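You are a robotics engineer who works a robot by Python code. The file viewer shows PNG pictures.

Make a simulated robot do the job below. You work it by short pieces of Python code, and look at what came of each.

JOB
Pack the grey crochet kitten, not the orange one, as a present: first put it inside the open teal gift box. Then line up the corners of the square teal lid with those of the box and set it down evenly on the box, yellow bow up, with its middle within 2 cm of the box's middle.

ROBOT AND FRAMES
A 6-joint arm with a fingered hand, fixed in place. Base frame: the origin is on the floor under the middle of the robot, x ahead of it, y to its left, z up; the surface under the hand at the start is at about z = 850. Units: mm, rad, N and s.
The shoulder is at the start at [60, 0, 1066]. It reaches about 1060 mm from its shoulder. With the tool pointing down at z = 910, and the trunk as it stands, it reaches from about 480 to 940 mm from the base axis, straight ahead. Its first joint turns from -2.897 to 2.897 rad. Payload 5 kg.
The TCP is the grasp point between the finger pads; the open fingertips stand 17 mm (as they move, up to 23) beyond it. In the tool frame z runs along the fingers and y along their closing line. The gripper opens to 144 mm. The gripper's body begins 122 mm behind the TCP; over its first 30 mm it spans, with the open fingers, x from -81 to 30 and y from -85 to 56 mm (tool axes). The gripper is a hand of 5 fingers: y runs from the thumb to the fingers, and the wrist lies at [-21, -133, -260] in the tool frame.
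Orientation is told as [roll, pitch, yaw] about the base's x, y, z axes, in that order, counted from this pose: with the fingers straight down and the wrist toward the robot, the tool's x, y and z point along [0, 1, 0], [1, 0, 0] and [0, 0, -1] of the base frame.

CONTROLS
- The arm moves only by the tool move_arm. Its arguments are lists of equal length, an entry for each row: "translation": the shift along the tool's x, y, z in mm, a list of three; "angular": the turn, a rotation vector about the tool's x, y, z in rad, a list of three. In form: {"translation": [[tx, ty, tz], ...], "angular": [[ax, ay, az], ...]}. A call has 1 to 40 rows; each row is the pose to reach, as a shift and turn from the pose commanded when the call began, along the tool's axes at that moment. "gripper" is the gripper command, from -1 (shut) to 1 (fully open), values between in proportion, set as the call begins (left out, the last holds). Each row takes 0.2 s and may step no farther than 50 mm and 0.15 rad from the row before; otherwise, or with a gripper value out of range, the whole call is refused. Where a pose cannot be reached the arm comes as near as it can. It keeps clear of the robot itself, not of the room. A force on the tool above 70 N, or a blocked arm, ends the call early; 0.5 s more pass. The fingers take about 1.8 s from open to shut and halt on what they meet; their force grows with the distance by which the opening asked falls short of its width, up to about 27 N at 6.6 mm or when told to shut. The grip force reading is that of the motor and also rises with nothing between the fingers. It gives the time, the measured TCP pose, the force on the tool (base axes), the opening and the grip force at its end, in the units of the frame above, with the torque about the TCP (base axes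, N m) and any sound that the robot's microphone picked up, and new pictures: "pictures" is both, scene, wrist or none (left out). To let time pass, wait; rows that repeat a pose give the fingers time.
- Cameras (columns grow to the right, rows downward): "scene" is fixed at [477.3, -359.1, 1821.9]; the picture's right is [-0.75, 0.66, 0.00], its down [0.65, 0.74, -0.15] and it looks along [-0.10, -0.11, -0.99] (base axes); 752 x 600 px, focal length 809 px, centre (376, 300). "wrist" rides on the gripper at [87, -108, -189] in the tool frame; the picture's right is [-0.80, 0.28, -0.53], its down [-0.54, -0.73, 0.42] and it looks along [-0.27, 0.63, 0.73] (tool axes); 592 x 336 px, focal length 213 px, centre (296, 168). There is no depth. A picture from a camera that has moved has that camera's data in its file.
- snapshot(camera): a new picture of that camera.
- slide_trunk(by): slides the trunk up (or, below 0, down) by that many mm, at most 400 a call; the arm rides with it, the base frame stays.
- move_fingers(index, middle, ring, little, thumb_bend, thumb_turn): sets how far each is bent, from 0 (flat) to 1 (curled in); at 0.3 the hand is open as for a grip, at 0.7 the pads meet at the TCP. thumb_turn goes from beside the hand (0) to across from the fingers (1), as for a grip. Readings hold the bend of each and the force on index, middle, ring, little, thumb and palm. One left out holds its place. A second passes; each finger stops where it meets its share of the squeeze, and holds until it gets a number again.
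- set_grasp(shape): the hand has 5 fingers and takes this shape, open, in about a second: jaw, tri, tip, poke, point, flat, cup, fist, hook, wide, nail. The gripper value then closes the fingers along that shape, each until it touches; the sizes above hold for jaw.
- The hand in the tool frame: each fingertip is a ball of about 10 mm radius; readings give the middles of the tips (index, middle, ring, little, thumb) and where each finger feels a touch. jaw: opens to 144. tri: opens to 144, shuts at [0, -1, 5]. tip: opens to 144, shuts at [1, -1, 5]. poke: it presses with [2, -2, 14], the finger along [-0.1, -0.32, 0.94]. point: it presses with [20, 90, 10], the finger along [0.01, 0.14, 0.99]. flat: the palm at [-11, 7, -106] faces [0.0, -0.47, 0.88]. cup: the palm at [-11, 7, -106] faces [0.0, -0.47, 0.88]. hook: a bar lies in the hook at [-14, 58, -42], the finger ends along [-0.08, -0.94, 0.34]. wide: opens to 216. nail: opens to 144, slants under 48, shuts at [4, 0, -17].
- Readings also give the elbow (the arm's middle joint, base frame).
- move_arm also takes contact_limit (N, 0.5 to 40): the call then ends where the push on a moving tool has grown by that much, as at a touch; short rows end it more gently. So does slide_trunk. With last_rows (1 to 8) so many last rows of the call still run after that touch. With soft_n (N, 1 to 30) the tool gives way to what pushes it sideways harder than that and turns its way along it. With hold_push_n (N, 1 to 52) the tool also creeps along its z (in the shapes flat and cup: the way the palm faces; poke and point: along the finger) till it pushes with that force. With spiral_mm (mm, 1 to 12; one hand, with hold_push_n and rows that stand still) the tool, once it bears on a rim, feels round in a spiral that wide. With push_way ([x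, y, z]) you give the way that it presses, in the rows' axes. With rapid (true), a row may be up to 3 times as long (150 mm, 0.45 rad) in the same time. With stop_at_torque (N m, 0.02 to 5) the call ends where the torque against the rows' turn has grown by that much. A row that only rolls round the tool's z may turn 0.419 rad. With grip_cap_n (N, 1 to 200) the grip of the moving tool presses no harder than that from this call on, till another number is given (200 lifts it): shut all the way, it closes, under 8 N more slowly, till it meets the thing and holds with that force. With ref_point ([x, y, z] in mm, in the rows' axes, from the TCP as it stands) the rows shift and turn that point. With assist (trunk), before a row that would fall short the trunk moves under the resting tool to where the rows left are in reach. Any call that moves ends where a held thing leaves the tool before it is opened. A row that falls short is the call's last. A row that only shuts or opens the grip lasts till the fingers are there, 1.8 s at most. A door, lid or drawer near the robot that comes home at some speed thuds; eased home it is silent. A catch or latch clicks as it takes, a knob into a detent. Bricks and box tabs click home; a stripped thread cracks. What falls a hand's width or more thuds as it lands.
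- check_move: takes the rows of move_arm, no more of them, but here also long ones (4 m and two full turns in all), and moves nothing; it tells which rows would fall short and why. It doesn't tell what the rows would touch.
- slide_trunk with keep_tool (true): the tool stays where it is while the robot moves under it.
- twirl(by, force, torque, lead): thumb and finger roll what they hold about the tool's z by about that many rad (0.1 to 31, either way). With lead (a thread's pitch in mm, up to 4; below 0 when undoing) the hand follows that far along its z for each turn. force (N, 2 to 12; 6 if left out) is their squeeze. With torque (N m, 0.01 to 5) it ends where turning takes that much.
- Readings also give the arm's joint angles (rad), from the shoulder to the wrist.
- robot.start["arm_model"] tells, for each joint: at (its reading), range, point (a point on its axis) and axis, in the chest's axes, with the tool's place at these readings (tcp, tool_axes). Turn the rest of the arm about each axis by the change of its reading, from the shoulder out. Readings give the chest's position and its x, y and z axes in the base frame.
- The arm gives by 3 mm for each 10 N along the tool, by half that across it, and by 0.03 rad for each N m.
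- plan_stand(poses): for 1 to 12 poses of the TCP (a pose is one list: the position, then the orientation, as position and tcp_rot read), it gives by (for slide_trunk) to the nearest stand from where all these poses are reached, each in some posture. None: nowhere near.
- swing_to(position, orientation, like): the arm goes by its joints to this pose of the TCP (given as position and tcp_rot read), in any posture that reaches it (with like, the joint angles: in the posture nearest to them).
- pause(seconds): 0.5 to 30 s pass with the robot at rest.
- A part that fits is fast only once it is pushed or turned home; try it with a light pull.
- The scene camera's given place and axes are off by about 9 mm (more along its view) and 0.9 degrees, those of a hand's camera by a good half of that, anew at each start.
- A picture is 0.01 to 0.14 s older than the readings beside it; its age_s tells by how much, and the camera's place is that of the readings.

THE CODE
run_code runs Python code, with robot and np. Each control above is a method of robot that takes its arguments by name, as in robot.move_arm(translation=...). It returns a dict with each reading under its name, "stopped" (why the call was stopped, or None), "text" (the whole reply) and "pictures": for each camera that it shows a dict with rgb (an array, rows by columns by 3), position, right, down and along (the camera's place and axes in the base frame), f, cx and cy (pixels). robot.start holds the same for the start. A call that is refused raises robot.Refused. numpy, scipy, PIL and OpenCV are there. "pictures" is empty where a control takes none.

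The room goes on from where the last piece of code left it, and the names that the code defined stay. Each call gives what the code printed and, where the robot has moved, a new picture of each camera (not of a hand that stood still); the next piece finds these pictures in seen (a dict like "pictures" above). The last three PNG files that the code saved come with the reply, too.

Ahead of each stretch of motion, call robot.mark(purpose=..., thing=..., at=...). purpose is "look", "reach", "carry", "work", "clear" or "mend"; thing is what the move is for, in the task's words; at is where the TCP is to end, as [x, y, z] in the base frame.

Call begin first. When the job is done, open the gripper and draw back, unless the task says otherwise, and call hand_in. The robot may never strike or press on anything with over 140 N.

Request:
begin()

```text
The code runs in /workdir/runs/start0.
time: 0.0
position: [544.2, -285.4, 1173.3]
tcp_rot: [0.0, -0.001, 0.0]
force: [1.5, -0.4, -0.2]
wrist_torque: [0.01, 0.0, -0.03]
opening: 143.9
grasp_force: 0.1
shape: jaw
bend: [0.3, 0.3, 0.3, 0.3, 0.3, 0.97]
finger forces: [0.0, 0.0, 0.0, 0.1, 0.0, 0.0]
fingertips: [[9.5, 81.2, 4.9], [-16.1, 82.3, 6.2], [-39.0, 82.5, 1.2], [-60.8, 79.7, -26.3], [-0.2, -83.0, 3.3]]
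joint angles: [0.717, 0.044, 0.0, 1.581, 0.131, 1.237, -1.201]
elbow: [101.1, -36.2, 1416.4]
trunk travel left (down, up): [-475.0, 115.0]
chest position: [-0.2, 0.3, 1065.8]
chest axes: [[1.0, 0.0002, -0.0006], [-0.0002, 1.0, 0.0004], [0.0006, -0.0004, 1.0]]
at 0 s; pictures: scene, wrist
```

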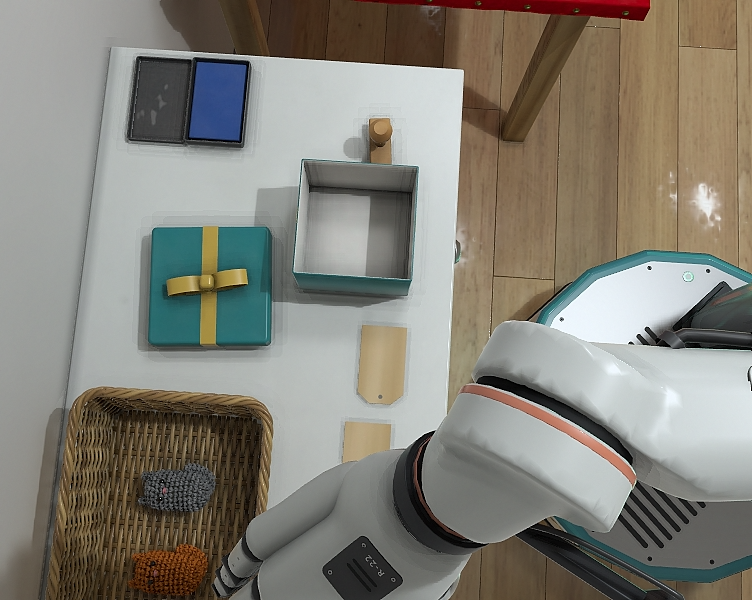

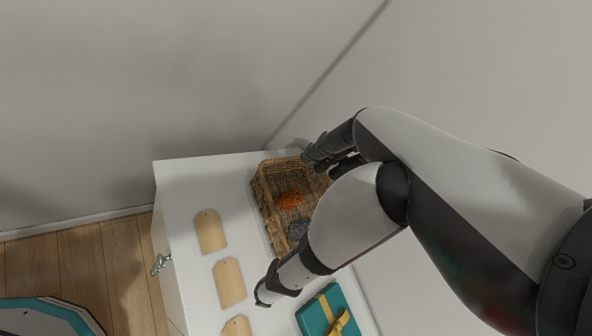

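```python
import numpy as np, cv2
from PIL import Image
st=robot.start
for k,v in st.items():
    if k!='pictures': print(k,':',v)
for c,p in st['pictures'].items():
    print(c,{k:(v if k!='rgb' else v.shape) for k,v in p.items()})
im=st['pictures']['scene']['rgb']
Image.fromarray(im[380:600,40:300]).resize((1040,880),Image.LANCZOS).save('a.png')
Image.fromarray(im[100:370,120:470]).resize((1400,1080),Image.LANCZOS).save('b.png')
Image.fromarray(st['pictures']['wrist']['rgb']).resize((1776,1008),Image.LANCZOS).save('c.png')
```

```text
stopped : None
text : time: 0.0
position: [544.2, -285.4, 1173.3]
tcp_rot: [0.0, -0.001, 0.0]
force: [1.5, -0.4, -0.2]
wrist_torque: [0.01, 0.0, -0.03]
opening: 143.9
grasp_force: 0.1
shape: jaw
bend: [0.3, 0.3, 0.3, 0.3, 0.3, 0.97]
finger forces: [0.0, 0.0, 0.0, 0.1, 0.0, 0.0]
fingertips: [[9.5, 81.2, 4.9], [-16.1, 82.3, 6.2], [-39.0, 82.5, 1.2], [-60.8, 79.7, -26.3], [-0.2, -83.0, 3.3]]
joint angles: [0.717, 0.044, 0.0, 1.581, 0.131, 1.237, -1.201]
elbow: [101.1, -36.2, 1416.4]
trunk travel left (down, up): [-475.0, 115.0]
chest position: [-0.2, 0.3, 1065.8]
chest axes: [[1.0, 0.0002, -0.0006], [-0.0002, 1.0, 0.0004], [0.0006, -0.0004, 1.0]]
time : 0.0
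position : [544.2, -285.4, 1173.3]
tcp_rot : [0.0, -0.001, 0.0]
force : [1.5, -0.4, -0.2]
wrist_torque : [0.01, 0.0, -0.03]
opening : 143.9
grasp_force : 0.1
shape : jaw
bend : [0.3, 0.3, 0.3, 0.3, 0.3, 0.97]
finger forces : [0.0, 0.0, 0.0, 0.1, 0.0, 0.0]
fingertips : [[9.5, 81.2, 4.9], [-16.1, 82.3, 6.2], [-39.0, 82.5, 1.2], [-60.8, 79.7, -26.3], [-0.2, -83.0, 3.3]]
joint angles : [0.717, 0.044, 0.0, 1.581, 0.131, 1.237, -1.201]
elbow : [101.1, -36.2, 1416.4]
trunk travel left (down, up) : [-475.0, 115.0]
chest position : [-0.2, 0.3, 1065.8]
chest axes : [[1.0, 0.0002, -0.0006], [-0.0002, 1.0, 0.0004], [0.0006, -0.0004, 1.0]]
arm_model : {'at': [0.71785, 0.04328, 0.0, 1.58092, 0.13107, 1.23779, -1.19991], 'range': [[-2.86234, 2.86234], [-1.46608, 2.05949], [0.0, 0.0], [0.03491, 2.56563], [-2.86234, 2.86234], [-2.86234, 2.86234], [-3.00197, 3.00197]], 'point': [[59.4, 0.3, -171.3], [59.3, 0.4, 0.3], [62.7, -2.6, 106.3], [100.1, -35.3, 352.0], [200.4, -122.9, 384.2], [410.3, -306.2, 369.5], [452.4, -306.2, 313.6]], 'axis': [[0.0006, -0.0004, -1.0], [0.6578, 0.7532, 0.0001], [0.0, 0.0, 0.0], [0.6578, 0.7532, 0.0001], [0.7521, -0.6569, -0.0527], [0.9454, 0.3141, 0.0867], [0.6023, -0.0002, -0.7982]], 'slides': [False, False, False, False, False, False, False], 'tcp': [543.7, -285.0, 109.4], 'tool_axes': [[-0.0003, 1.0, -0.0005], [1.0, 0.0003, 0.0007], [0.0007, -0.0005, -1.0]]}
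scene {'position': array([ 477.3, -359.1, 1821.9]), 'right': array([-0.752 ,  0.6591,  0.    ]), 'down': array([ 0.6514,  0.7432, -0.1527]), 'along': array([-0.1007, -0.1149, -0.9883]), 'f': 808.9, 'cx': 376.0, 'cy': 300.0, 'age_s': 0.072, 'rgb': (600, 752, 3)}
wrist {'position': array([ 436.5, -197.3, 1362.3]), 'right': array([ 0.2855, -0.7963,  0.5332]), 'down': array([-0.7245, -0.5436, -0.4239]), 'along': array([ 0.6274, -0.2653, -0.7321]), 'f': 213.2, 'cx': 296.0, 'cy': 168.0, 'age_s': 0.018, 'rgb': (336, 592, 3)}
at 0 s; pictures: a.png, b.png, c.png
```

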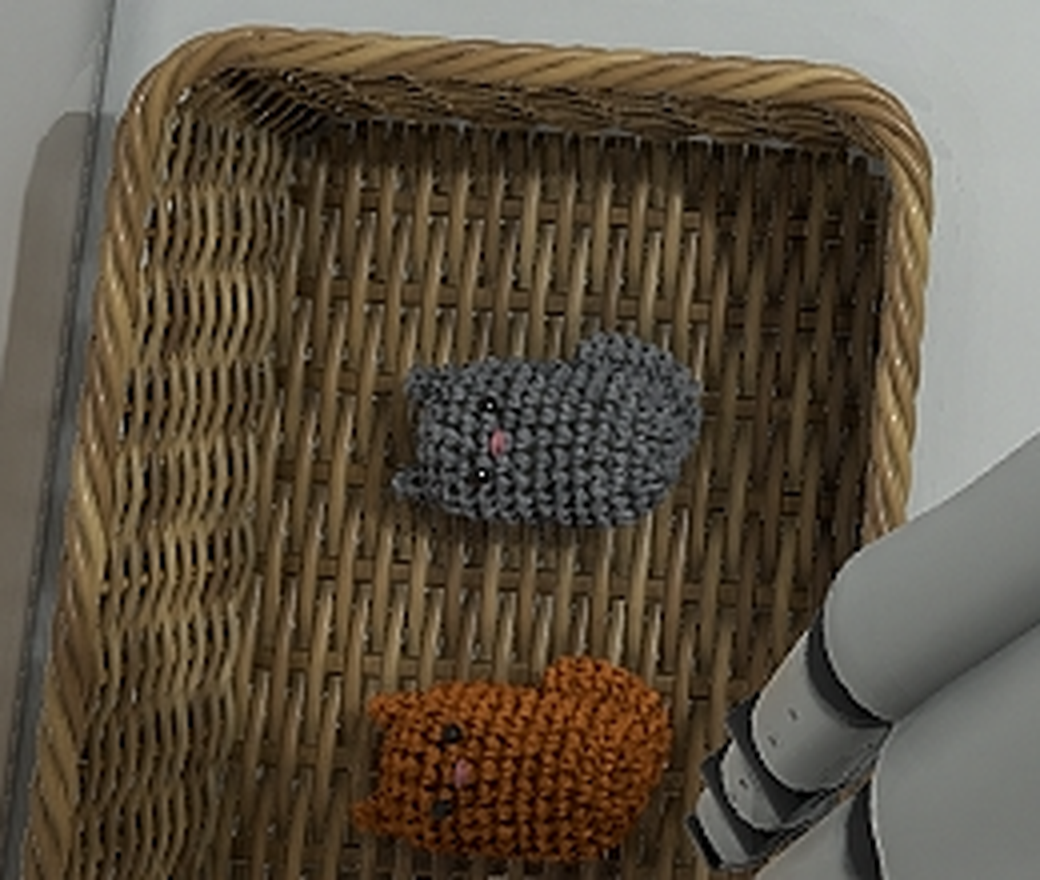

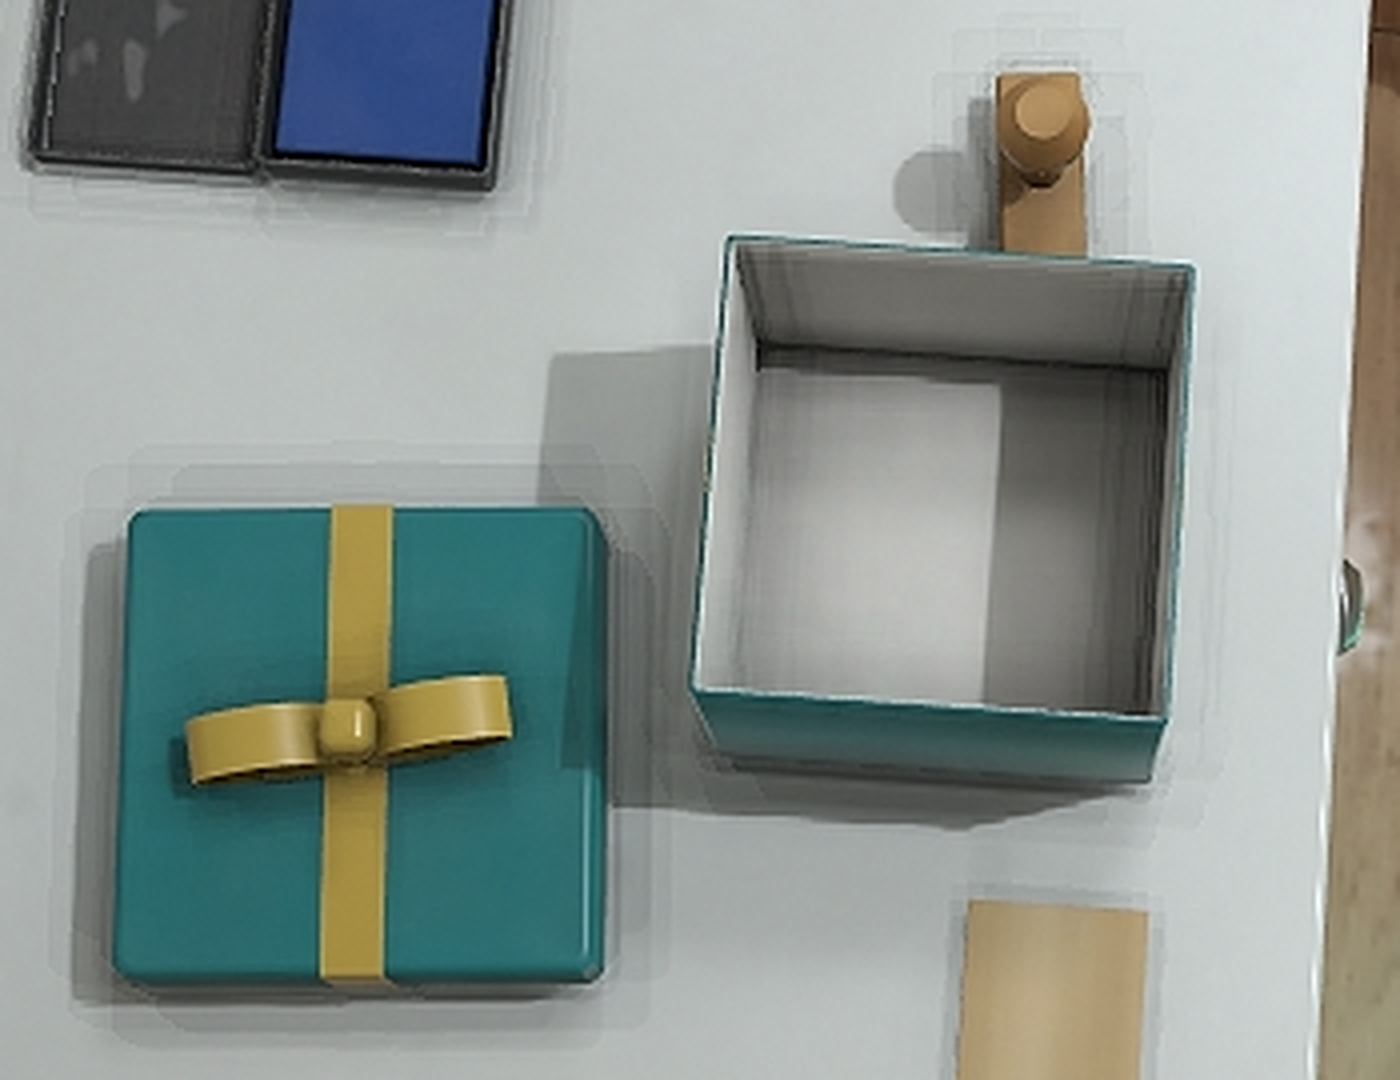

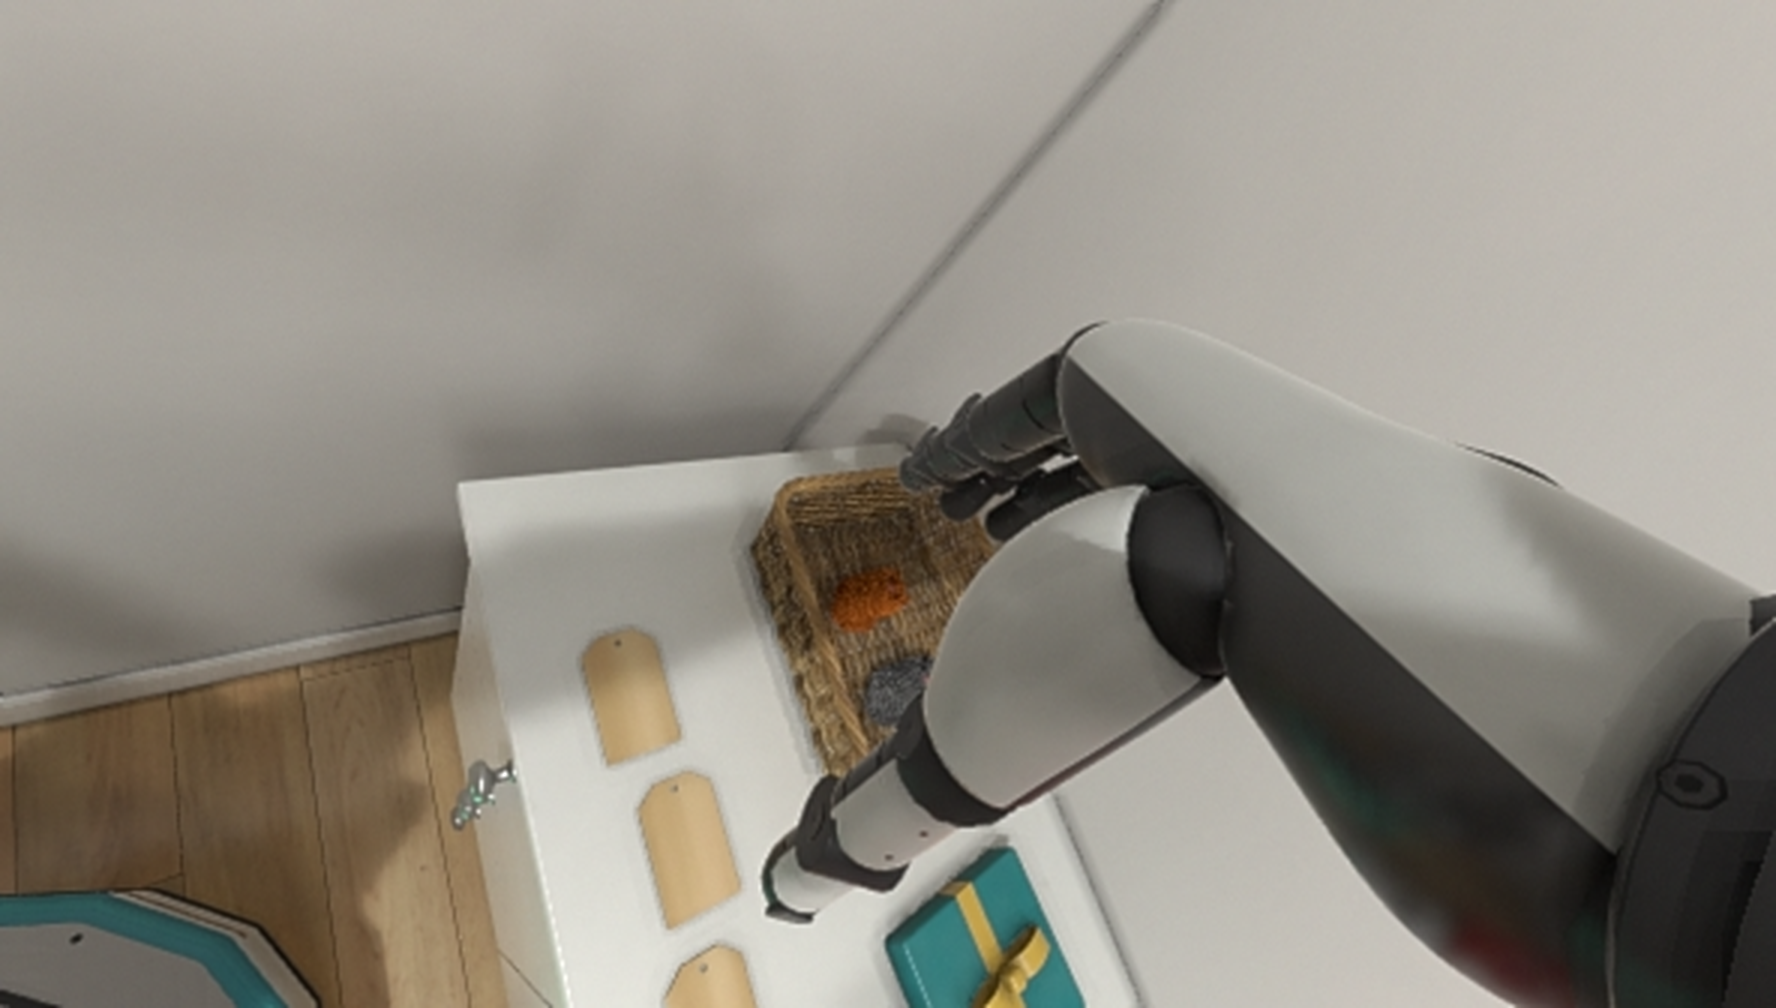

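```python
from scipy.spatial.transform import Rotation as Rot
np.set_printoptions(precision=1,suppress=True)
S0=st['pictures']['scene'];W0=st['pictures']['wrist']
def ray(p,u,v):
    d=np.array(p['along'])+np.array(p['right'])*(u-p['cx'])/p['f']+np.array(p['down'])*(v-p['cy'])/p['f']
    return np.array(p['position'],float),d/np.linalg.norm(d)
def bp(p,u,v,z):
    o,d=ray(p,u,v);return o+d*(z-o[2])/d[2]
def proj(p,X):
    d=np.array(X,float)-p['position'];z=d@p['along']
    return np.array([p['cx']+p['f']*(d@p['right'])/z,p['cy']+p['f']*(d@p['down'])/z])
def tri(*obs):
    A=np.zeros((3,3));b=np.zeros(3)
    for p,u,v in obs:
        o,d=ray(p,u,v);M=np.eye(3)-np.outer(d,d);A+=M;b+=M@o
    X=np.linalg.solve(A,b)
    return X,[np.linalg.norm(proj(p,X)-[u,v]) for p,u,v in obs]
def B(x,y): return (120+(x+.5)/4-.5,100+(y+.5)/4-.5)
def A(x,y): return (40+(x+.5)/4-.5,380+(y+.5)/4-.5)
def C(x,y): return ((x+.5)/3-.5,(y+.5)/3-.5)
print('table corners',bp(S0,111,47,850),bp(S0,463,70,850),bp(S0,447,420,850),bp(S0,65,408,850))
print('box bottom',bp(S0,*B(718,755),850),bp(S0,*B(1150,782),850))
for z in (930,940,950,960,970):
    P=[bp(S0,*B(*q),z) for q in [(728,236),(1196,266),(1167,720),(692,689)]]
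    print(z,P,[round(np.linalg.norm(P[i]-P[(i+1)%4]),1) for i in range(4)])
for z in (870,880,890):
    P=[bp(S0,*B(*q),z) for q in [(128,508),(600,508),(592,982),(112,982)]]
    print('lid',z,P,[round(np.linalg.norm(P[i]-P[(i+1)%4]),1) for i in range(4)])
print('grey',bp(S0,*A(550,440),880),bp(S0,*A(410,435),880),bp(S0,*A(700,430),880))
print('orange',bp(S0,*A(520,770),880))
print('orange tri',tri((S0,*A(520,765)),(W0,*C(870,598))))
print('tag hole',tri((S0,380,397),(W0,*C(703,968))))
print('knot',tri((S0,*B(348,728)),(W0,*C(1012,975))))
print('lid corner',tri((S0,*B(590,975)),(W0,*C(890,938))),tri((S0,*B(115,975)),(W0,*C(1010,850))))
print('basket', [bp(S0,*A(*q),920) for q in [(170,50),(920,90),(880,540),(40,870)]])
```

```text
table corners [ 417.3 -941.2  850. ] [ 100.  -621.7  850. ] [ 409.9 -308.   850. ] [ 742.7 -618.4  850. ]
box bottom [ 439.3 -544.6  850. ] [ 345.8 -451.6  850. ]
930 [array([ 342.4, -642.4,  930. ]), array([ 247.5, -547.3,  930. ]), array([ 341.4, -454. ,  930. ]), array([ 435.7, -548.4,  930. ])] [np.float64(134.4), np.float64(132.3), np.float64(133.4), np.float64(132.4)]
940 [array([ 343.9, -639.2,  940. ]), array([ 250.1, -545.2,  940. ]), array([ 342.9, -453. ,  940. ]), array([ 436.2, -546.3,  940. ])] [np.float64(132.9), np.float64(130.8), np.float64(131.9), np.float64(130.9)]
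950 [array([ 345.5, -636. ,  950. ]), array([ 252.6, -543. ,  950. ]), array([ 344.5, -451.9,  950. ]), array([ 436.6, -544.2,  950. ])] [np.float64(131.4), np.float64(129.4), np.float64(130.4), np.float64(129.4)]
960 [array([ 347. , -632.8,  960. ]), array([ 255.2, -540.9,  960. ]), array([ 346. , -450.9,  960. ]), array([ 437.1, -542.1,  960. ])] [np.float64(129.9), np.float64(127.9), np.float64(128.9), np.float64(127.9)]
970 [array([ 348.5, -629.7,  970. ]), array([ 257.8, -538.8,  970. ]), array([ 347.5, -449.8,  970. ]), array([ 437.6, -539.9,  970. ])] [np.float64(128.3), np.float64(126.4), np.float64(127.4), np.float64(126.4)]
lid 870 [array([ 525. , -715.8,  870. ]), array([ 417.8, -621.9,  870. ]), array([ 512.1, -513.6,  870. ]), array([ 618.6, -606.9,  870. ])] [np.float64(142.5), np.float64(143.6), np.float64(141.7), np.float64(143.6)]
lid 880 [array([ 524.5, -712. ,  880. ]), array([ 418.4, -619.1,  880. ]), array([ 511.7, -511.9,  880. ]), array([ 617.1, -604.3,  880. ])] [np.float64(141.0), np.float64(142.1), np.float64(140.2), np.float64(142.1)]
lid 890 [array([ 524. , -708.3,  890. ]), array([ 419.1, -616.3,  890. ]), array([ 511.3, -510.3,  890. ]), array([ 615.6, -601.7,  890. ])] [np.float64(139.5), np.float64(140.6), np.float64(138.7), np.float64(140.6)]
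grey [ 695.2 -453.6  880. ] [ 724.2 -480.9  880. ] [ 661.3 -427.6  880. ]
orange [ 758.4 -389.   880. ]
orange tri (array([ 760.2, -394. ,  858.5]), [np.float64(4.596892720764837), np.float64(1.6703283833484157)])
tag hole (array([ 448.5, -381.3,  846.6]), [np.float64(2.8846131559787316), np.float64(2.0878792807826367)])
knot (array([ 515.6, -618.2,  877.6]), [np.float64(1.714976026015727), np.float64(0.9753027758734046)])
lid corner (array([ 509.4, -520.7,  842.5]), [np.float64(2.3960358581556744), np.float64(1.3991591358984299)]) (array([ 613.2, -613.4,  855.8]), [np.float64(4.947107419099155), np.float64(2.3371763552482423)])
basket [array([ 698.5, -601. ,  920. ]), array([ 549.3, -455.5,  920. ]), array([ 635.4, -370.1,  920. ]), array([ 859. , -452.2,  920. ])]
at 0 s; pictures: none, as the robot has not moved
```

```python
R0=np.array([[0,1,0],[1,0,0],[0,0,-1]],float).T
def Rm(rpy): return Rot.from_euler('xyz',rpy).as_matrix()@R0
def toW(r,x): return np.array(r['position'])+Rm(r['tcp_rot'])@np.array(x,float)
def overlay(p,pts,name,box=None,s=3,rad=None,lines=None):
    im=p['rgb']
    if box is None: box=(0,0,im.shape[1],im.shape[0])
    x0,y0,x1,y1=box
    I=np.array(Image.fromarray(im[y0:y1,x0:x1]).resize(((x1-x0)*s,(y1-y0)*s),Image.LANCZOS))
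    f=lambda X:tuple(int(round(a)) for a in (proj(p,X)-[x0,y0]+.5)*s-.5)
    for X in pts:
        c=f(X);cv2.circle(I,c,2,(255,0,0),-1)
        if rad:
            cv2.circle(I,c,int(rad*p['f']/((np.array(X)-p['position'])@p['along'])*s),(255,0,0),1)
    for L in (lines or []):
        for a,b in zip(L[:-1],L[1:]): cv2.line(I,f(a),f(b),(255,0,255),1,cv2.LINE_AA)
    Image.fromarray(I).save(name)
tips=[toW(st,t) for t in st['fingertips']]
overlay(W0,tips,'a.png',(220,80,460,336),5,10)
overlay(S0,tips,'b.png',(180,400,480,600),4,10)
for yaw in (45,-135,-45):
  for P in ([695,-454,885],[695,-454,1000],[345,-545,890],[345,-545,1050],[517,-615,900],[517,-615,1020]):
    try: print(yaw,P,robot.plan_stand(poses=[P+[0,0,np.radians(yaw)]])['text'])
    except Exception as e: print(yaw,P,e)
```

```text
45 [695, -454, 885] by: None
45 [695, -454, 1000] by: None
45 [345, -545, 890] by: 0.0
45 [345, -545, 1050] by: 100.0
45 [517, -615, 900] by: None
45 [517, -615, 1020] by: None
-135 [695, -454, 885] by: None
-135 [695, -454, 1000] by: None
-135 [345, -545, 890] by: 0.0
-135 [345, -545, 1050] by: 0.0
-135 [517, -615, 900] by: None
-135 [517, -615, 1020] by: None
-45 [695, -454, 885] by: 0.0
-45 [695, -454, 1000] by: 100.0
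-45 [345, -545, 890] by: 0.0
-45 [345, -545, 1050] by: 0.0
-45 [517, -615, 900] by: 100.0
-45 [517, -615, 1020] by: 100.0
at 0 s; pictures: scene, wrist, a.png, b.png
```

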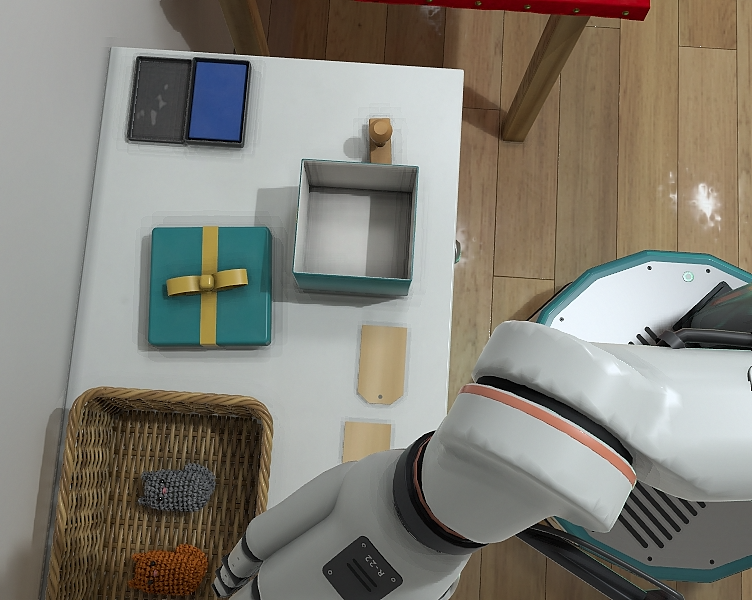

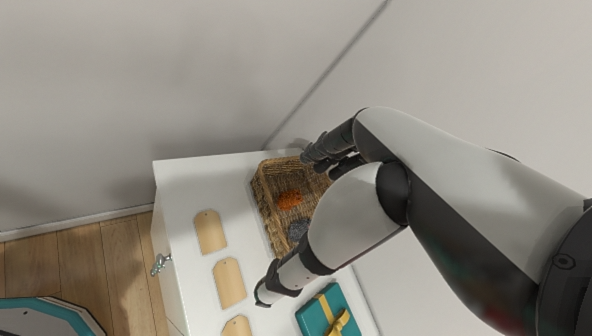

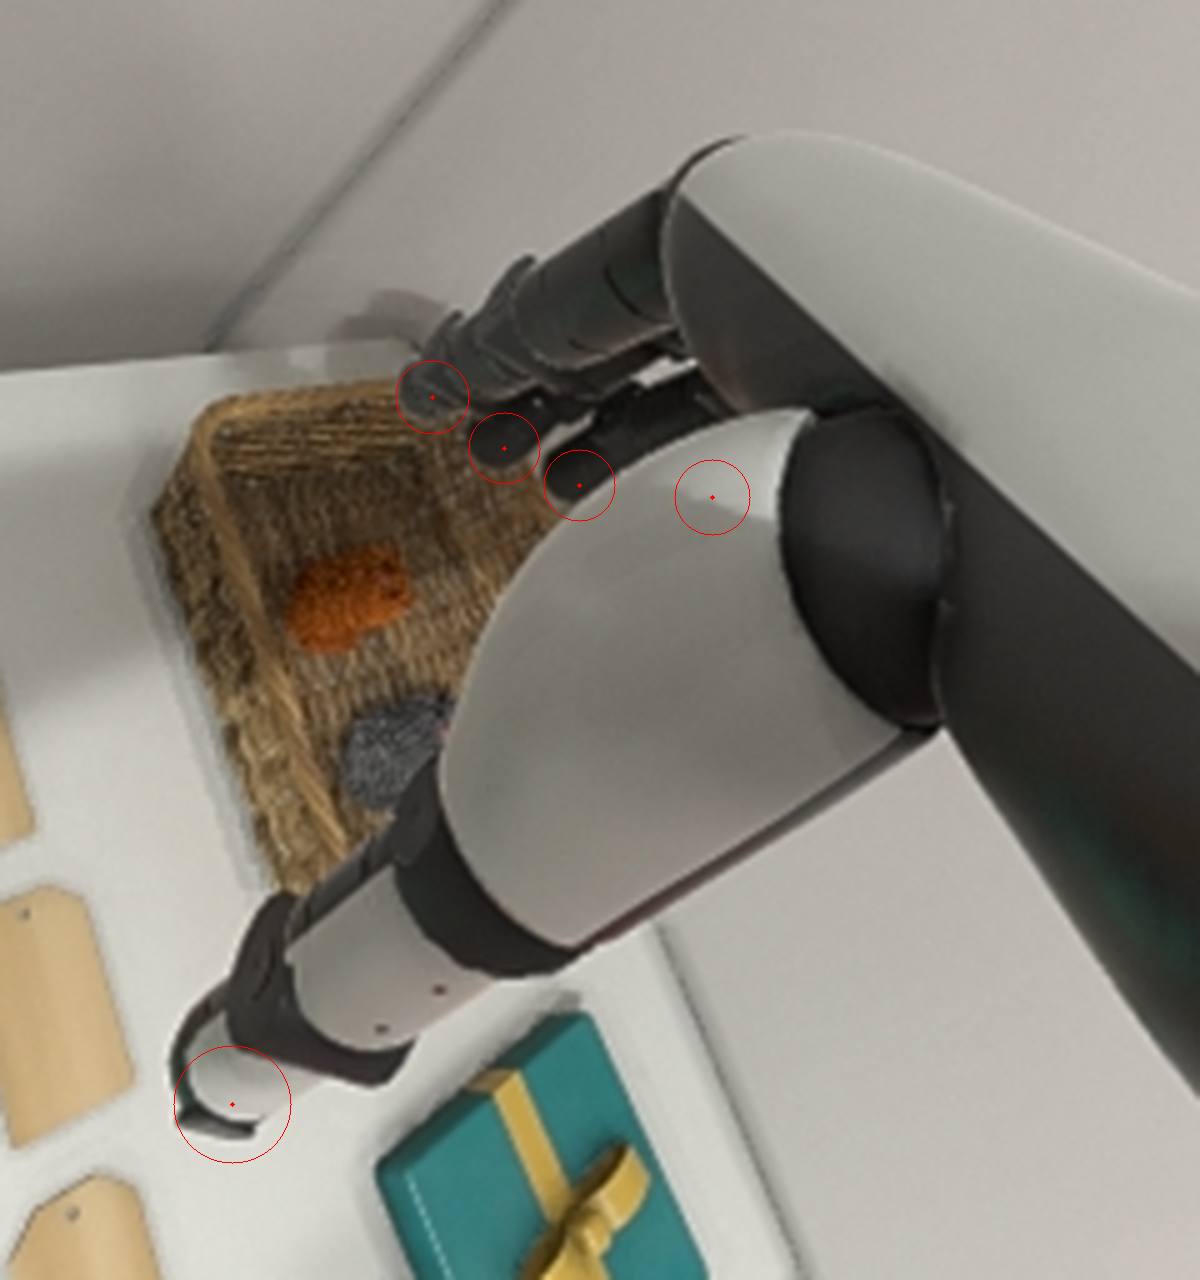

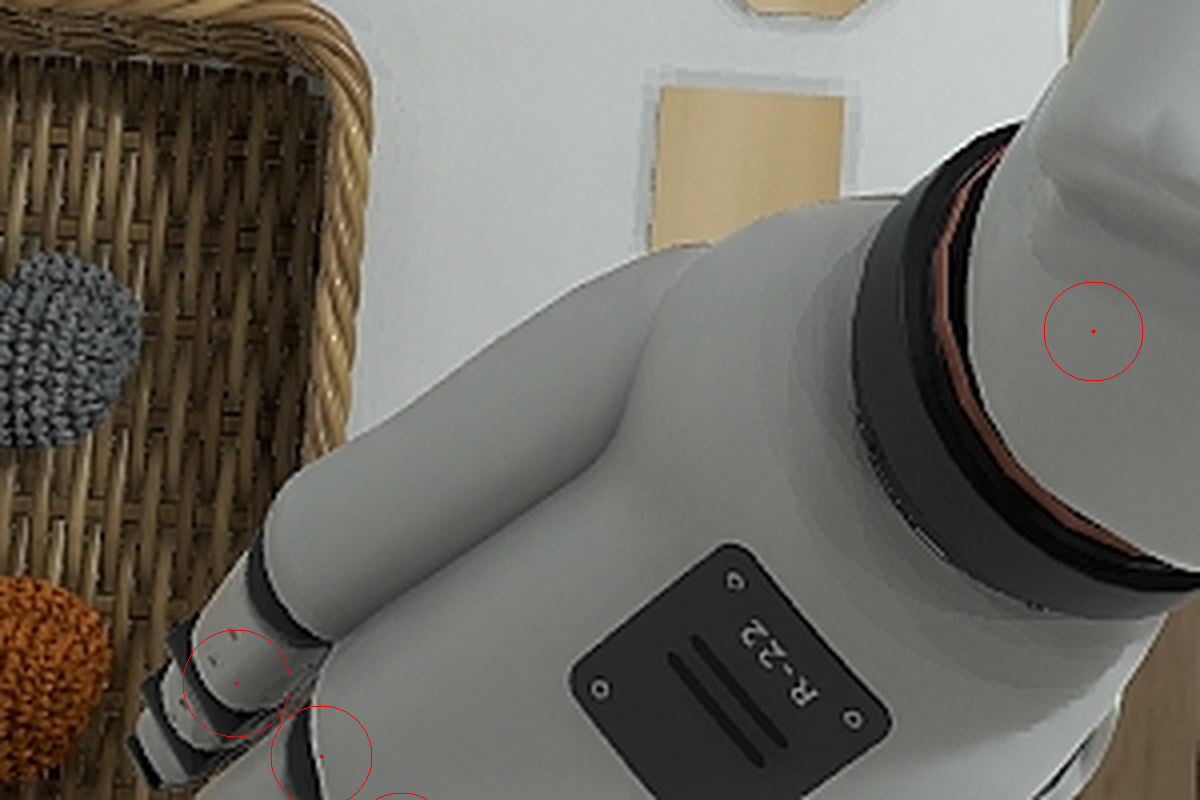

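```python
from scipy.optimize import least_squares
am=st['arm_model']
q0=np.array(am['at']);rng=np.array(am['range']);PT=np.array(am['point']);AX=np.array(am['axis'])
idx=[0,1,3,4,5,6]
chest=np.array(st['chest position'])
def fk(q,trunk=0,full=False):
    R=np.eye(3);t=np.zeros(3);pts=[]
    for i in idx:
        pts.append(R@PT[i]+t)
        a=AX[i]/np.linalg.norm(AX[i]);Ri=Rot.from_rotvec(a*(q[i]-q0[i])).as_matrix()
        t=R@(PT[i]-Ri@PT[i])+t;R=R@Ri
    off=chest+[0,0,trunk]
    p=R@np.array(am['tcp'])+t+off;Rt=R@np.array(am['tool_axes']).T
    return (p,Rt,[a+off for a in pts]) if full else (p,Rt)
def ik(P,R,trunk=0,qi=None):
    qi=np.array(q0 if qi is None else qi,float)
    def f(x):
        q=qi.copy();q[idx]=x;p,Rt=fk(q,trunk)
        return np.r_[p-P,300*Rot.from_matrix(Rt@R.T).as_rotvec()]
    s=least_squares(f,np.clip(qi[idx],rng[idx,0]+1e-4,rng[idx,1]-1e-4),bounds=(rng[idx,0],rng[idx,1]))
    q=qi.copy();q[idx]=s.x;return q,np.linalg.norm(s.fun)
def Ryt(yaw,tilt=0,pitch=0):
    return Rm([0,0,np.radians(yaw)])@Rot.from_rotvec([0,np.radians(tilt),0]).as_matrix()@Rot.from_rotvec([np.radians(pitch),0,0]).as_matrix()
np.set_printoptions(precision=2,suppress=True)
print(Ryt(45,-20))
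for name,P in (('kit',[695,-454,880]),('kit up',[695,-454,990]),('box',[345,-545,885]),('box up',[345,-545,1020]),('lid',[517,-615,895]),('lid up',[517,-615,1010])):
  for yaw,t in ((45,0),(45,-10),(45,-20),(45,-30),(30,0),(30,-15),(15,0),(0,0),(-45,0),(-135,0),(-135,15),(-135,25)):
    out=[]
    for tr in (0,100):
        q,e=ik(np.array(P,float),Ryt(yaw,t),tr);out.append(f'{q[idx]} e={e:.0f}')
    print(name,yaw,t,*out)
```

```text
[[-0.66  0.71  0.24]
 [ 0.66  0.71 -0.24]
 [-0.34  0.   -0.94]]
kit 45 0 [ 0.79  1.37  0.21  0.06  1.85 -2.17] e=20 [ 0.79  1.49  0.21  0.13  1.72 -2.19] e=18
kit 45 -10 [ 0.79  1.13  0.63  0.23  1.53 -2.25] e=0 [ 0.79  1.25  0.67  0.32  1.38 -2.3 ] e=0
kit 45 -20 [ 0.79  0.93  1.02  0.46  1.19 -2.4 ] e=0 [ 0.79  1.06  1.04  0.58  1.07 -2.49] e=0
kit 45 -30 [ 0.79  0.81  1.27  0.72  0.96 -2.62] e=0 [ 0.79  0.96  1.27  0.88  0.86 -2.78] e=0
kit 30 0 [ 0.79  1.22  0.48  0.18  1.57 -1.91] e=0 [ 0.79  1.32  0.53  0.27  1.41 -1.95] e=0
kit 30 -15 [ 0.77  0.88  1.09  0.47  1.03 -2.06] e=0 [ 0.77  1.02  1.1   0.6   0.9  -2.17] e=0
kit 15 0 [ 0.78  1.    0.87  0.33  1.2  -1.65] e=0 [ 0.78  1.13  0.89  0.44  1.06 -1.73] e=0
kit 0 0 [ 0.76  0.88  1.08  0.39  0.91 -1.36] e=0 [ 0.76  1.02  1.1   0.54  0.77 -1.47] e=0
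kit -45 0 [ 0.62  0.74  1.33 -0.36  0.52  0.21] e=0 [ 0.62  0.88  1.35 -0.44  0.34  0.39] e=0
kit -135 0 [ 0.45  1.37  0.21 -1.36  2.13  1.11] e=21 [ 0.43  1.18  0.84  2.86 -1.53 -0.55] e=56
kit -135 15 [ 0.42  1.01  0.9   2.86 -1.56 -0.43] e=11 [ 0.42  1.19  0.82  2.85 -1.5  -0.41] e=0
kit -135 25 [ 0.4   0.92  1.09  2.7  -1.38 -0.28] e=0 [ 0.4   1.07  1.08  2.61 -1.27 -0.2 ] e=0
kit up 45 0 [ 0.8   1.23  0.21  0.01  1.97 -2.15] e=33 [ 0.79  1.35  0.21  0.05  1.87 -2.17] e=21
kit up 45 -10 [ 0.79  1.22  0.21  0.05  1.88 -2.2 ] e=1 [ 0.79  1.13  0.62  0.22  1.54 -2.25] e=0
kit up 45 -20 [ 0.79  0.85  0.89  0.32  1.38 -2.3 ] e=0 [ 0.79  0.92  1.02  0.45  1.21 -2.39] e=0
kit up 45 -30 [ 0.79  0.7   1.18  0.54  1.11 -2.46] e=0 [ 0.79  0.79  1.27  0.7   0.97 -2.61] e=0
kit up 30 0 [ 0.79  1.22  0.21  0.04  1.84 -1.86] e=8 [ 0.79  1.21  0.46  0.17  1.6  -1.9 ] e=0
kit up 30 -15 [ 0.77  0.8   0.96  0.31  1.23 -1.96] e=0 [ 0.77  0.87  1.08  0.45  1.05 -2.05] e=0
kit up 15 0 [ 0.78  0.95  0.69  0.18  1.43 -1.59] e=0 [ 0.78  0.99  0.86  0.32  1.21 -1.65] e=0
kit up 0 0 [ 0.76  0.8   0.95  0.22  1.13 -1.28] e=0 [ 0.76  0.87  1.07  0.37  0.93 -1.35] e=0
kit up -45 0 [ 0.62  0.64  1.22 -0.36  0.76  0.07] e=0 [ 0.62  0.73  1.32 -0.36  0.54  0.2 ] e=0
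kit up -135 0 [ 0.45  1.23  0.21 -1.46  2.27  0.95] e=34 [ 0.45  1.35  0.21 -1.37  2.15  1.1 ] e=22
kit up -135 15 [ 0.41  0.85  0.94  2.86 -1.63 -0.47] e=31 [ 0.42  0.99  0.91  2.86 -1.56 -0.44] e=13
kit up -135 25 [ 0.4   0.82  0.99  2.81 -1.56 -0.37] e=0 [ 0.4   0.91  1.09  2.71 -1.4  -0.29] e=0
box 45 0 [ 1.26  0.86  1.11 -0.02  1.84 -2.76] e=0 [ 1.27  0.99  1.13  0.07  1.66 -2.77] e=0
box 45 -10 [ 1.3   0.73  1.32  0.17  1.62 -2.86] e=0 [ 1.3   0.88  1.35  0.26  1.45 -2.9 ] e=0
box 45 -20 [ 1.33  0.64  1.5   0.35  1.45 -3.  ] e=2 [ 1.31  0.8   1.5   0.43  1.29 -3.  ] e=17
box 45 -30 [ 1.31  0.56  1.61  0.47  1.29 -3.  ] e=39 [ 1.29  0.74  1.58  0.52  1.16 -3.  ] e=57
box 30 0 [ 1.29  0.76  1.28  0.17  1.6  -2.52] e=0 [ 1.29  0.9   1.3   0.26  1.43 -2.56] e=0
box 30 -15 [ 1.32  0.59  1.58  0.44  1.28 -2.71] e=0 [ 1.32  0.75  1.6   0.57  1.14 -2.82] e=0
box 15 0 [ 1.31  0.67  1.44  0.34  1.36 -2.29] e=0 [ 1.31  0.81  1.46  0.45  1.21 -2.37] e=0
box 0 0 [ 1.31  0.57  1.59  0.49  1.12 -2.08] e=0 [ 1.31  0.73  1.61  0.64  0.98 -2.2 ] e=0
box -45 0 [ 1.21  0.36  1.92  0.68  0.41 -1.2 ] e=0 [ 1.21  0.55  1.94  1.3   0.29 -1.78] e=0
box -135 0 [ 0.87  0.53  1.66 -1.11  1.22  1.58] e=0 [ 0.87  0.69  1.68 -1.15  1.07  1.79] e=0
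box -135 15 [ 0.89  0.4   1.91 -1.21  0.9   2.03] e=0 [ 0.89  0.59  1.92  2.17 -0.79 -0.41] e=0
box -135 25 [ 0.89  0.34  2.06  2.1  -0.74 -0.34] e=0 [ 0.89  0.56  2.05  1.79 -0.69  0.01] e=0
box up 45 0 [ 1.26  0.77  0.92 -0.19  2.18 -2.8 ] e=0 [ 1.26  0.83  1.08 -0.05  1.91 -2.76] e=0
box up 45 -10 [ 1.3   0.62  1.17  0.02  1.91 -2.83] e=0 [ 1.3   0.7   1.3   0.13  1.69 -2.85] e=0
box up 45 -20 [ 1.33  0.5   1.37  0.2   1.71 -2.93] e=0 [ 1.33  0.6   1.48  0.32  1.51 -2.99] e=0
box up 45 -30 [ 1.35  0.41  1.53  0.37  1.53 -3.  ] e=15 [ 1.32  0.51  1.61  0.45  1.34 -3.  ] e=33
box up 30 0 [ 1.29  0.65  1.12  0.02  1.89 -2.49] e=0 [ 1.29  0.72  1.25  0.13  1.66 -2.51] e=0
box up 30 -15 [ 1.32  0.45  1.44  0.27  1.53 -2.6 ] e=0 [ 1.32  0.54  1.56  0.4   1.34 -2.68] e=0
box up 15 0 [ 1.31  0.54  1.29  0.18  1.63 -2.21] e=0 [ 1.31  0.62  1.41  0.29  1.42 -2.27] e=0
box up 0 0 [ 1.31  0.44  1.45  0.3   1.37 -1.95] e=0 [ 1.31  0.53  1.57  0.43  1.18 -2.04] e=0
box up -45 0 [ 1.21  0.19  1.78  0.26  0.71 -0.9 ] e=0 [ 1.21  0.31  1.89  0.54  0.48 -1.08] e=0
box up -135 0 [ 0.87  0.38  1.52 -1.11  1.48  1.28] e=0 [ 0.87  0.48  1.64 -1.1   1.28  1.5 ] e=0
box up -135 15 [ 0.89  0.22  1.79 -1.09  1.14  1.65] e=0 [ 0.89  0.34  1.89 -1.17  0.95  1.92] e=0
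box up -135 25 [ 0.89  0.13  1.95 -1.15  0.92  1.94] e=0 [ 0.89  0.27  2.04  2.21 -0.78 -0.45] e=0
lid 45 0 [ 1.09  1.34  0.21 -0.08  2.07 -2.52] e=40 [ 1.09  1.47  0.21 -0.01  1.93 -2.52] e=36
lid 45 -10 [ 1.11  1.35  0.21  0.01  1.99 -2.58] e=8 [ 1.11  1.48  0.21  0.07  1.86 -2.59] e=5
lid 45 -20 [ 1.13  1.04  0.78  0.28  1.58 -2.69] e=0 [ 1.13  1.16  0.82  0.36  1.44 -2.74] e=0
lid 45 -30 [ 1.15  0.89  1.09  0.51  1.34 -2.87] e=0 [ 1.15  1.03  1.1   0.61  1.23 -2.97] e=0
lid 30 0 [ 1.11  1.35  0.21  0.02  1.93 -2.24] e=16 [ 1.1   1.47  0.21  0.08  1.8  -2.25] e=12
lid 30 -15 [ 1.11  0.97  0.9   0.33  1.39 -2.37] e=0 [ 1.11  1.08  0.94  0.44  1.24 -2.44] e=0
lid 15 0 [ 1.11  1.14  0.58  0.18  1.59 -1.97] e=0 [ 1.11  1.24  0.64  0.28  1.42 -2.01] e=0
lid 0 0 [ 1.1   0.96  0.92  0.32  1.24 -1.72] e=0 [ 1.1   1.07  0.96  0.44  1.09 -1.79] e=0
lid -45 0 [ 0.99  0.7   1.35  0.14  0.54 -0.56] e=0 [ 0.99  0.84  1.38  0.33  0.36 -0.66] e=0
lid -135 0 [ 0.76  1.07  0.71 -1.17  1.71  1.2 ] e=0 [ 0.76  1.17  0.77 -1.13  1.54  1.37] e=0
lid -135 15 [ 0.75  0.81  1.2   2.7  -1.23 -0.73] e=0 [ 0.75  0.95  1.22  2.59 -1.1  -0.64] e=0
lid -135 25 [ 0.75  0.72  1.41  2.47 -1.   -0.53] e=0 [ 0.75  0.87  1.42  2.31 -0.9  -0.37] e=0
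lid up 45 0 [ 1.1   1.2   0.21 -0.13  2.2  -2.52] e=55 [ 1.09  1.33  0.21 -0.08  2.09 -2.52] e=41
lid up 45 -10 [ 1.11  1.2   0.21 -0.05  2.11 -2.56] e=24 [ 1.11  1.33  0.21 -0.    2.01 -2.58] e=10
lid up 45 -20 [ 1.13  1.03  0.53  0.13  1.85 -2.63] e=0 [ 1.13  1.03  0.76  0.26  1.61 -2.68] e=0
lid up 45 -30 [ 1.15  0.8   0.95  0.38  1.52 -2.76] e=0 [ 1.15  0.88  1.08  0.5   1.36 -2.86] e=0
lid up 30 0 [ 1.11  1.2   0.21 -0.03  2.05 -2.22] e=31 [ 1.11  1.33  0.21  0.01  1.95 -2.24] e=17
lid up 30 -15 [ 1.11  0.92  0.7   0.19  1.62 -2.3 ] e=0 [ 1.11  0.95  0.89  0.32  1.41 -2.36] e=0
lid up 15 0 [ 1.11  1.19  0.21  0.01  1.92 -1.93] e=6 [ 1.11  1.14  0.55  0.16  1.62 -1.96] e=0
lid up 0 0 [ 1.1   0.91  0.71  0.17  1.48 -1.64] e=0 [ 1.1   0.94  0.9   0.31  1.26 -1.71] e=0
lid up -45 0 [ 0.99  0.6   1.22 -0.01  0.8  -0.53] e=0 [ 0.99  0.69  1.34  0.12  0.57 -0.55] e=0
lid up -135 0 [ 0.76  1.11  0.35 -1.34  2.06  0.84] e=0 [ 0.76  1.06  0.69 -1.19  1.74  1.17] e=0
lid up -135 15 [ 0.75  0.72  1.07 -1.12  1.44  1.49] e=0 [ 0.75  0.8   1.19 -1.12  1.26  1.7 ] e=0
lid up -135 25 [ 0.75  0.59  1.32  2.65 -1.17 -0.69] e=0 [ 0.75  0.7   1.41  2.49 -1.02 -0.55] e=0
at 0 s; pictures: none, as the robot has not moved
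```

```python
Rs=Rm(st['tcp_rot']);Ps=np.array(st['position'])
def toT(r,X): return Rm(r['tcp_rot']).T@(np.array(X)-r['position'])
def D(x,y): return (220+(x+.5)/5-.5,80+(y+.5)/5-.5)
def station(p,r,a,b,xp):
    R=Rm(r['tcp_rot']);o,d1=ray(p,*a);o,d2=ray(p,*b);d=(d1+d2);d/=np.linalg.norm(d)
    o=toT(r,o);dt=R.T@d;s=(xp-o[0])/dt[0]
    return o+s*dt, s*np.sin(np.arccos(d1@d2)/2)
for nm,a,b in (('IP',(245,945),(385,1080)),('prox',(340,865),(450,1010)),('MCP',(425,775),(560,965)),('meta',(510,590),(760,830)),('CMC',(810,410),(935,725))):
    print('thumb',nm,[station(W0,st,D(*a),D(*b),xp) for xp in (0,5,10)])
for nm,a,b in (('DIP',(452,315),(500,385)),('PIP',(525,260),(570,370)),('prox',(620,215),(650,335)),('MCP',(720,140),(760,410))):
    print('index',nm,[station(W0,st,D(*a),D(*b),xp) for xp in (12,18)])
ang=lambda v:np.degrees(np.arctan2(v[1],v[0]))
print('eyes',ang(bp(S0,*A(482,474),895)-bp(S0,*A(490,405),895)))
print('side',ang(bp(S0,*A(450,513),875)-bp(S0,*A(620,526),875)),ang(bp(S0,*A(460,362),875)-bp(S0,*A(570,362),875)))
U=np.array([np.cos(-np.pi/4),np.sin(-np.pi/4),0]);Wv=np.array([np.cos(np.pi/4),np.sin(np.pi/4),0])
uw=lambda X:np.array([X@U,X@Wv,X[2]])
for q in ((410,380),(398,487),(420,435),(500,358),(490,518),(560,362),(560,526),(620,335),(610,527),(700,420),(660,500)):
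    print(q,uw(bp(S0,*A(*q),877)))
print('orange',[uw(bp(S0,*A(*q),877)) for q in ((375,700),(450,682),(530,685),(580,657),(670,740))])
print('basket corner',tri((S0,*A(895,110)),(W0,*D(385,905))))
for z in (900,910,920,930,940):
    print(z,[uw(bp(W0,*D(*q),z)) for q in ((205,450),(265,640),(335,830))],[uw(bp(S0,*A(*q),z)) for q in ((915,200),(885,520))])
```

```text
thumb IP [(array([  0.  , -68.83, -15.61]), np.float64(15.223172805824088)), (array([  5.  , -71.03, -25.46]), np.float64(14.359201590964604)), (array([ 10.  , -73.22, -35.31]), np.float64(13.495230376105122))]
thumb prox [(array([  0.  , -58.22, -34.42]), np.float64(13.407507165367564)), (array([  5.  , -61.01, -43.2 ]), np.float64(12.646581673575987)), (array([ 10.  , -63.81, -51.98]), np.float64(11.88565618178441))]
thumb MCP [(array([  0.  , -50.05, -56.42]), np.float64(15.916634068961331)), (array([  5.  , -53.31, -63.95]), np.float64(15.013306369247294)), (array([ 10.  , -56.57, -71.48]), np.float64(14.109978669533255))]
thumb meta [(array([  0.  , -29.79, -81.37]), np.float64(22.962383864845886)), (array([  5.  , -34.2 , -87.49]), np.float64(21.65918387251638)), (array([ 10.  , -38.61, -93.6 ]), np.float64(20.355983880186873))]
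thumb CMC [(array([   0.  ,  -21.33, -120.76]), np.float64(19.420009298381306)), (array([   5.  ,  -26.22, -124.64]), np.float64(18.317852130482255)), (array([  10.  ,  -31.11, -128.52]), np.float64(17.2156949625832))]
index DIP [(array([ 12.  ,  80.86, -17.94]), np.float64(10.486006042014393)), (array([ 18.  ,  66.  , -31.43]), np.float64(9.659251294943614))]
index PIP [(array([ 12.  ,  70.22, -48.4 ]), np.float64(13.045822626068718)), (array([ 18.  ,  56.2 , -59.49]), np.float64(12.017242655550815))]
index prox [(array([ 12.  ,  58.96, -77.84]), np.float64(11.886794268790263)), (array([ 18.  ,  45.83, -86.61]), np.float64(10.94959629753216))]
index MCP [(array([  12.  ,   34.2 , -106.32]), np.float64(21.461605653765876)), (array([  18.  ,   23.03, -112.85]), np.float64(19.769494826924937))]
eyes 44.29673630413441
side -45.47653732569838 -41.233358559363886
(410, 380) [854.67 157.07 877.  ]
(398, 487) [854.8  186.95 877.  ]
(420, 435) [850.14 172.16 877.  ]
(500, 358) [829.64 149.24 877.  ]
(490, 518) [827.77 193.78 877.  ]
(560, 362) [812.39 149.23 877.  ]
(560, 526) [807.7  194.67 877.  ]
(620, 335) [796.01 140.55 877.  ]
(610, 527) [793.5  194.01 877.  ]
(700, 420) [770.85 162.75 877.  ]
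(660, 500) [780.06 185.64 877.  ]
orange [array([854.82, 245.56, 877.  ]), array([834.26, 239.3 , 877.  ]), array([811.66, 238.63, 877.  ]), array([798.37, 230.11, 877.  ]), array([770.82, 250.91, 877.  ])]
basket corner (array([ 572.37, -447.3 ,  922.97]), [np.float64(15.431286026689879), np.float64(8.248136703107887)])
900 [array([730.58, 342.7 , 900.  ]), array([726.56, 237.81, 900.  ]), array([728.09, 141.5 , 900.  ])] [array([711.94,  96.61, 900.  ]), array([712.71, 184.44, 900.  ])]
910 [array([724.47, 338.95, 910.  ]), array([720.53, 236.33, 910.  ]), array([722.03, 142.1 , 910.  ])] [array([710.63,  96.47, 910.  ]), array([711.4 , 183.34, 910.  ])]
920 [array([718.36, 335.19, 920.  ]), array([714.51, 234.84, 920.  ]), array([715.98, 142.69, 920.  ])] [array([709.33,  96.33, 920.  ]), array([710.08, 182.25, 920.  ])]
930 [array([712.25, 331.44, 930.  ]), array([708.49, 233.35, 930.  ]), array([709.92, 143.29, 930.  ])] [array([708.02,  96.19, 930.  ]), array([708.76, 181.16, 930.  ])]
940 [array([706.14, 327.68, 940.  ]), array([702.47, 231.87, 940.  ]), array([703.87, 143.89, 940.  ])] [array([706.71,  96.04, 940.  ]), array([707.45, 180.06, 940.  ])]
at 0 s; pictures: none, as the robot has not moved
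```

```python
def UW(u,w,z): return U*u+Wv*w+np.array([0,0,z],float)
cmd={'P':np.array(st['position'],float),'R':Rm([0,0,0])}
def rows_for(poses):
    T=[(cmd['R'].T@(np.array(P)-cmd['P'])).tolist() for P,R in poses]
    An=[Rot.from_matrix(cmd['R'].T@R).as_rotvec().tolist() for P,R in poses]
    return T,An
def slerp(Ra,Rb,s): return Ra@Rot.from_rotvec(s*Rot.from_matrix(Ra.T@Rb).as_rotvec()).as_matrix()
def ease(n):
    t=np.arange(1,n+1)/n
    return 0.35*t+0.65*(0.5-0.5*np.cos(np.pi*t))
def line(P,R,n):
    return [(cmd['P']+(np.array(P)-cmd['P'])*s,slerp(cmd['R'],R,s)) for s in ease(n)]
def maxstep(poses):
    L=[(cmd['P'],cmd['R'])]+list(poses)
    return max(np.linalg.norm(a[0]-b[0]) for a,b in zip(L,L[1:])),max(Rot.from_matrix(a[1].T@b[1]).magnitude() for a,b in zip(L,L[1:]))
def check(poses):
    T,An=rows_for(poses);print('steps',maxstep(poses));t=robot.check_move(translation=T,angular=An)['text'];print(t);return t
log=[]
def go(poses,**kw):
    T,An=rows_for(poses)
    r=robot.move_arm(translation=T,angular=An,pictures='both',**kw)
    if r['stopped']: cmd['P']=np.array(r['position'],float);cmd['R']=Rm(r['tcp_rot'])
    else: cmd['P']=np.array(poses[-1][0],float);cmd['R']=poses[-1][1]
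    log.append(r);print(r['text']);print('uw',uw(np.array(r['position'])),'err',np.array(r['position'])-cmd['P'],np.degrees(Rot.from_matrix(Rm(r['tcp_rot'])@cmd['R'].T).as_rotvec()))
    return r
Rk=Ryt(45,-15)
Pk=UW(818,171.7,886)
Ppre=Pk-Rk[:,2]*100
poses=line(Ppre,Rk,10)
t=check(poses+[(Pk,Rk)])
print(Ppre)
```

```text
steps (np.float64(99.99999999999999), 0.11182866087512493)
every row is in reach
fingertips at the last pose, as now bent (base frame): [[752.0, -394.0, 880.0], [770.0, -411.0, 886.0], [785.0, -425.0, 898.0], [794.0, -437.0, 928.0], [642.0, -516.0, 885.0]]
[ 681.52 -438.7   982.59]
at 0 s; pictures: scene, wrist
```

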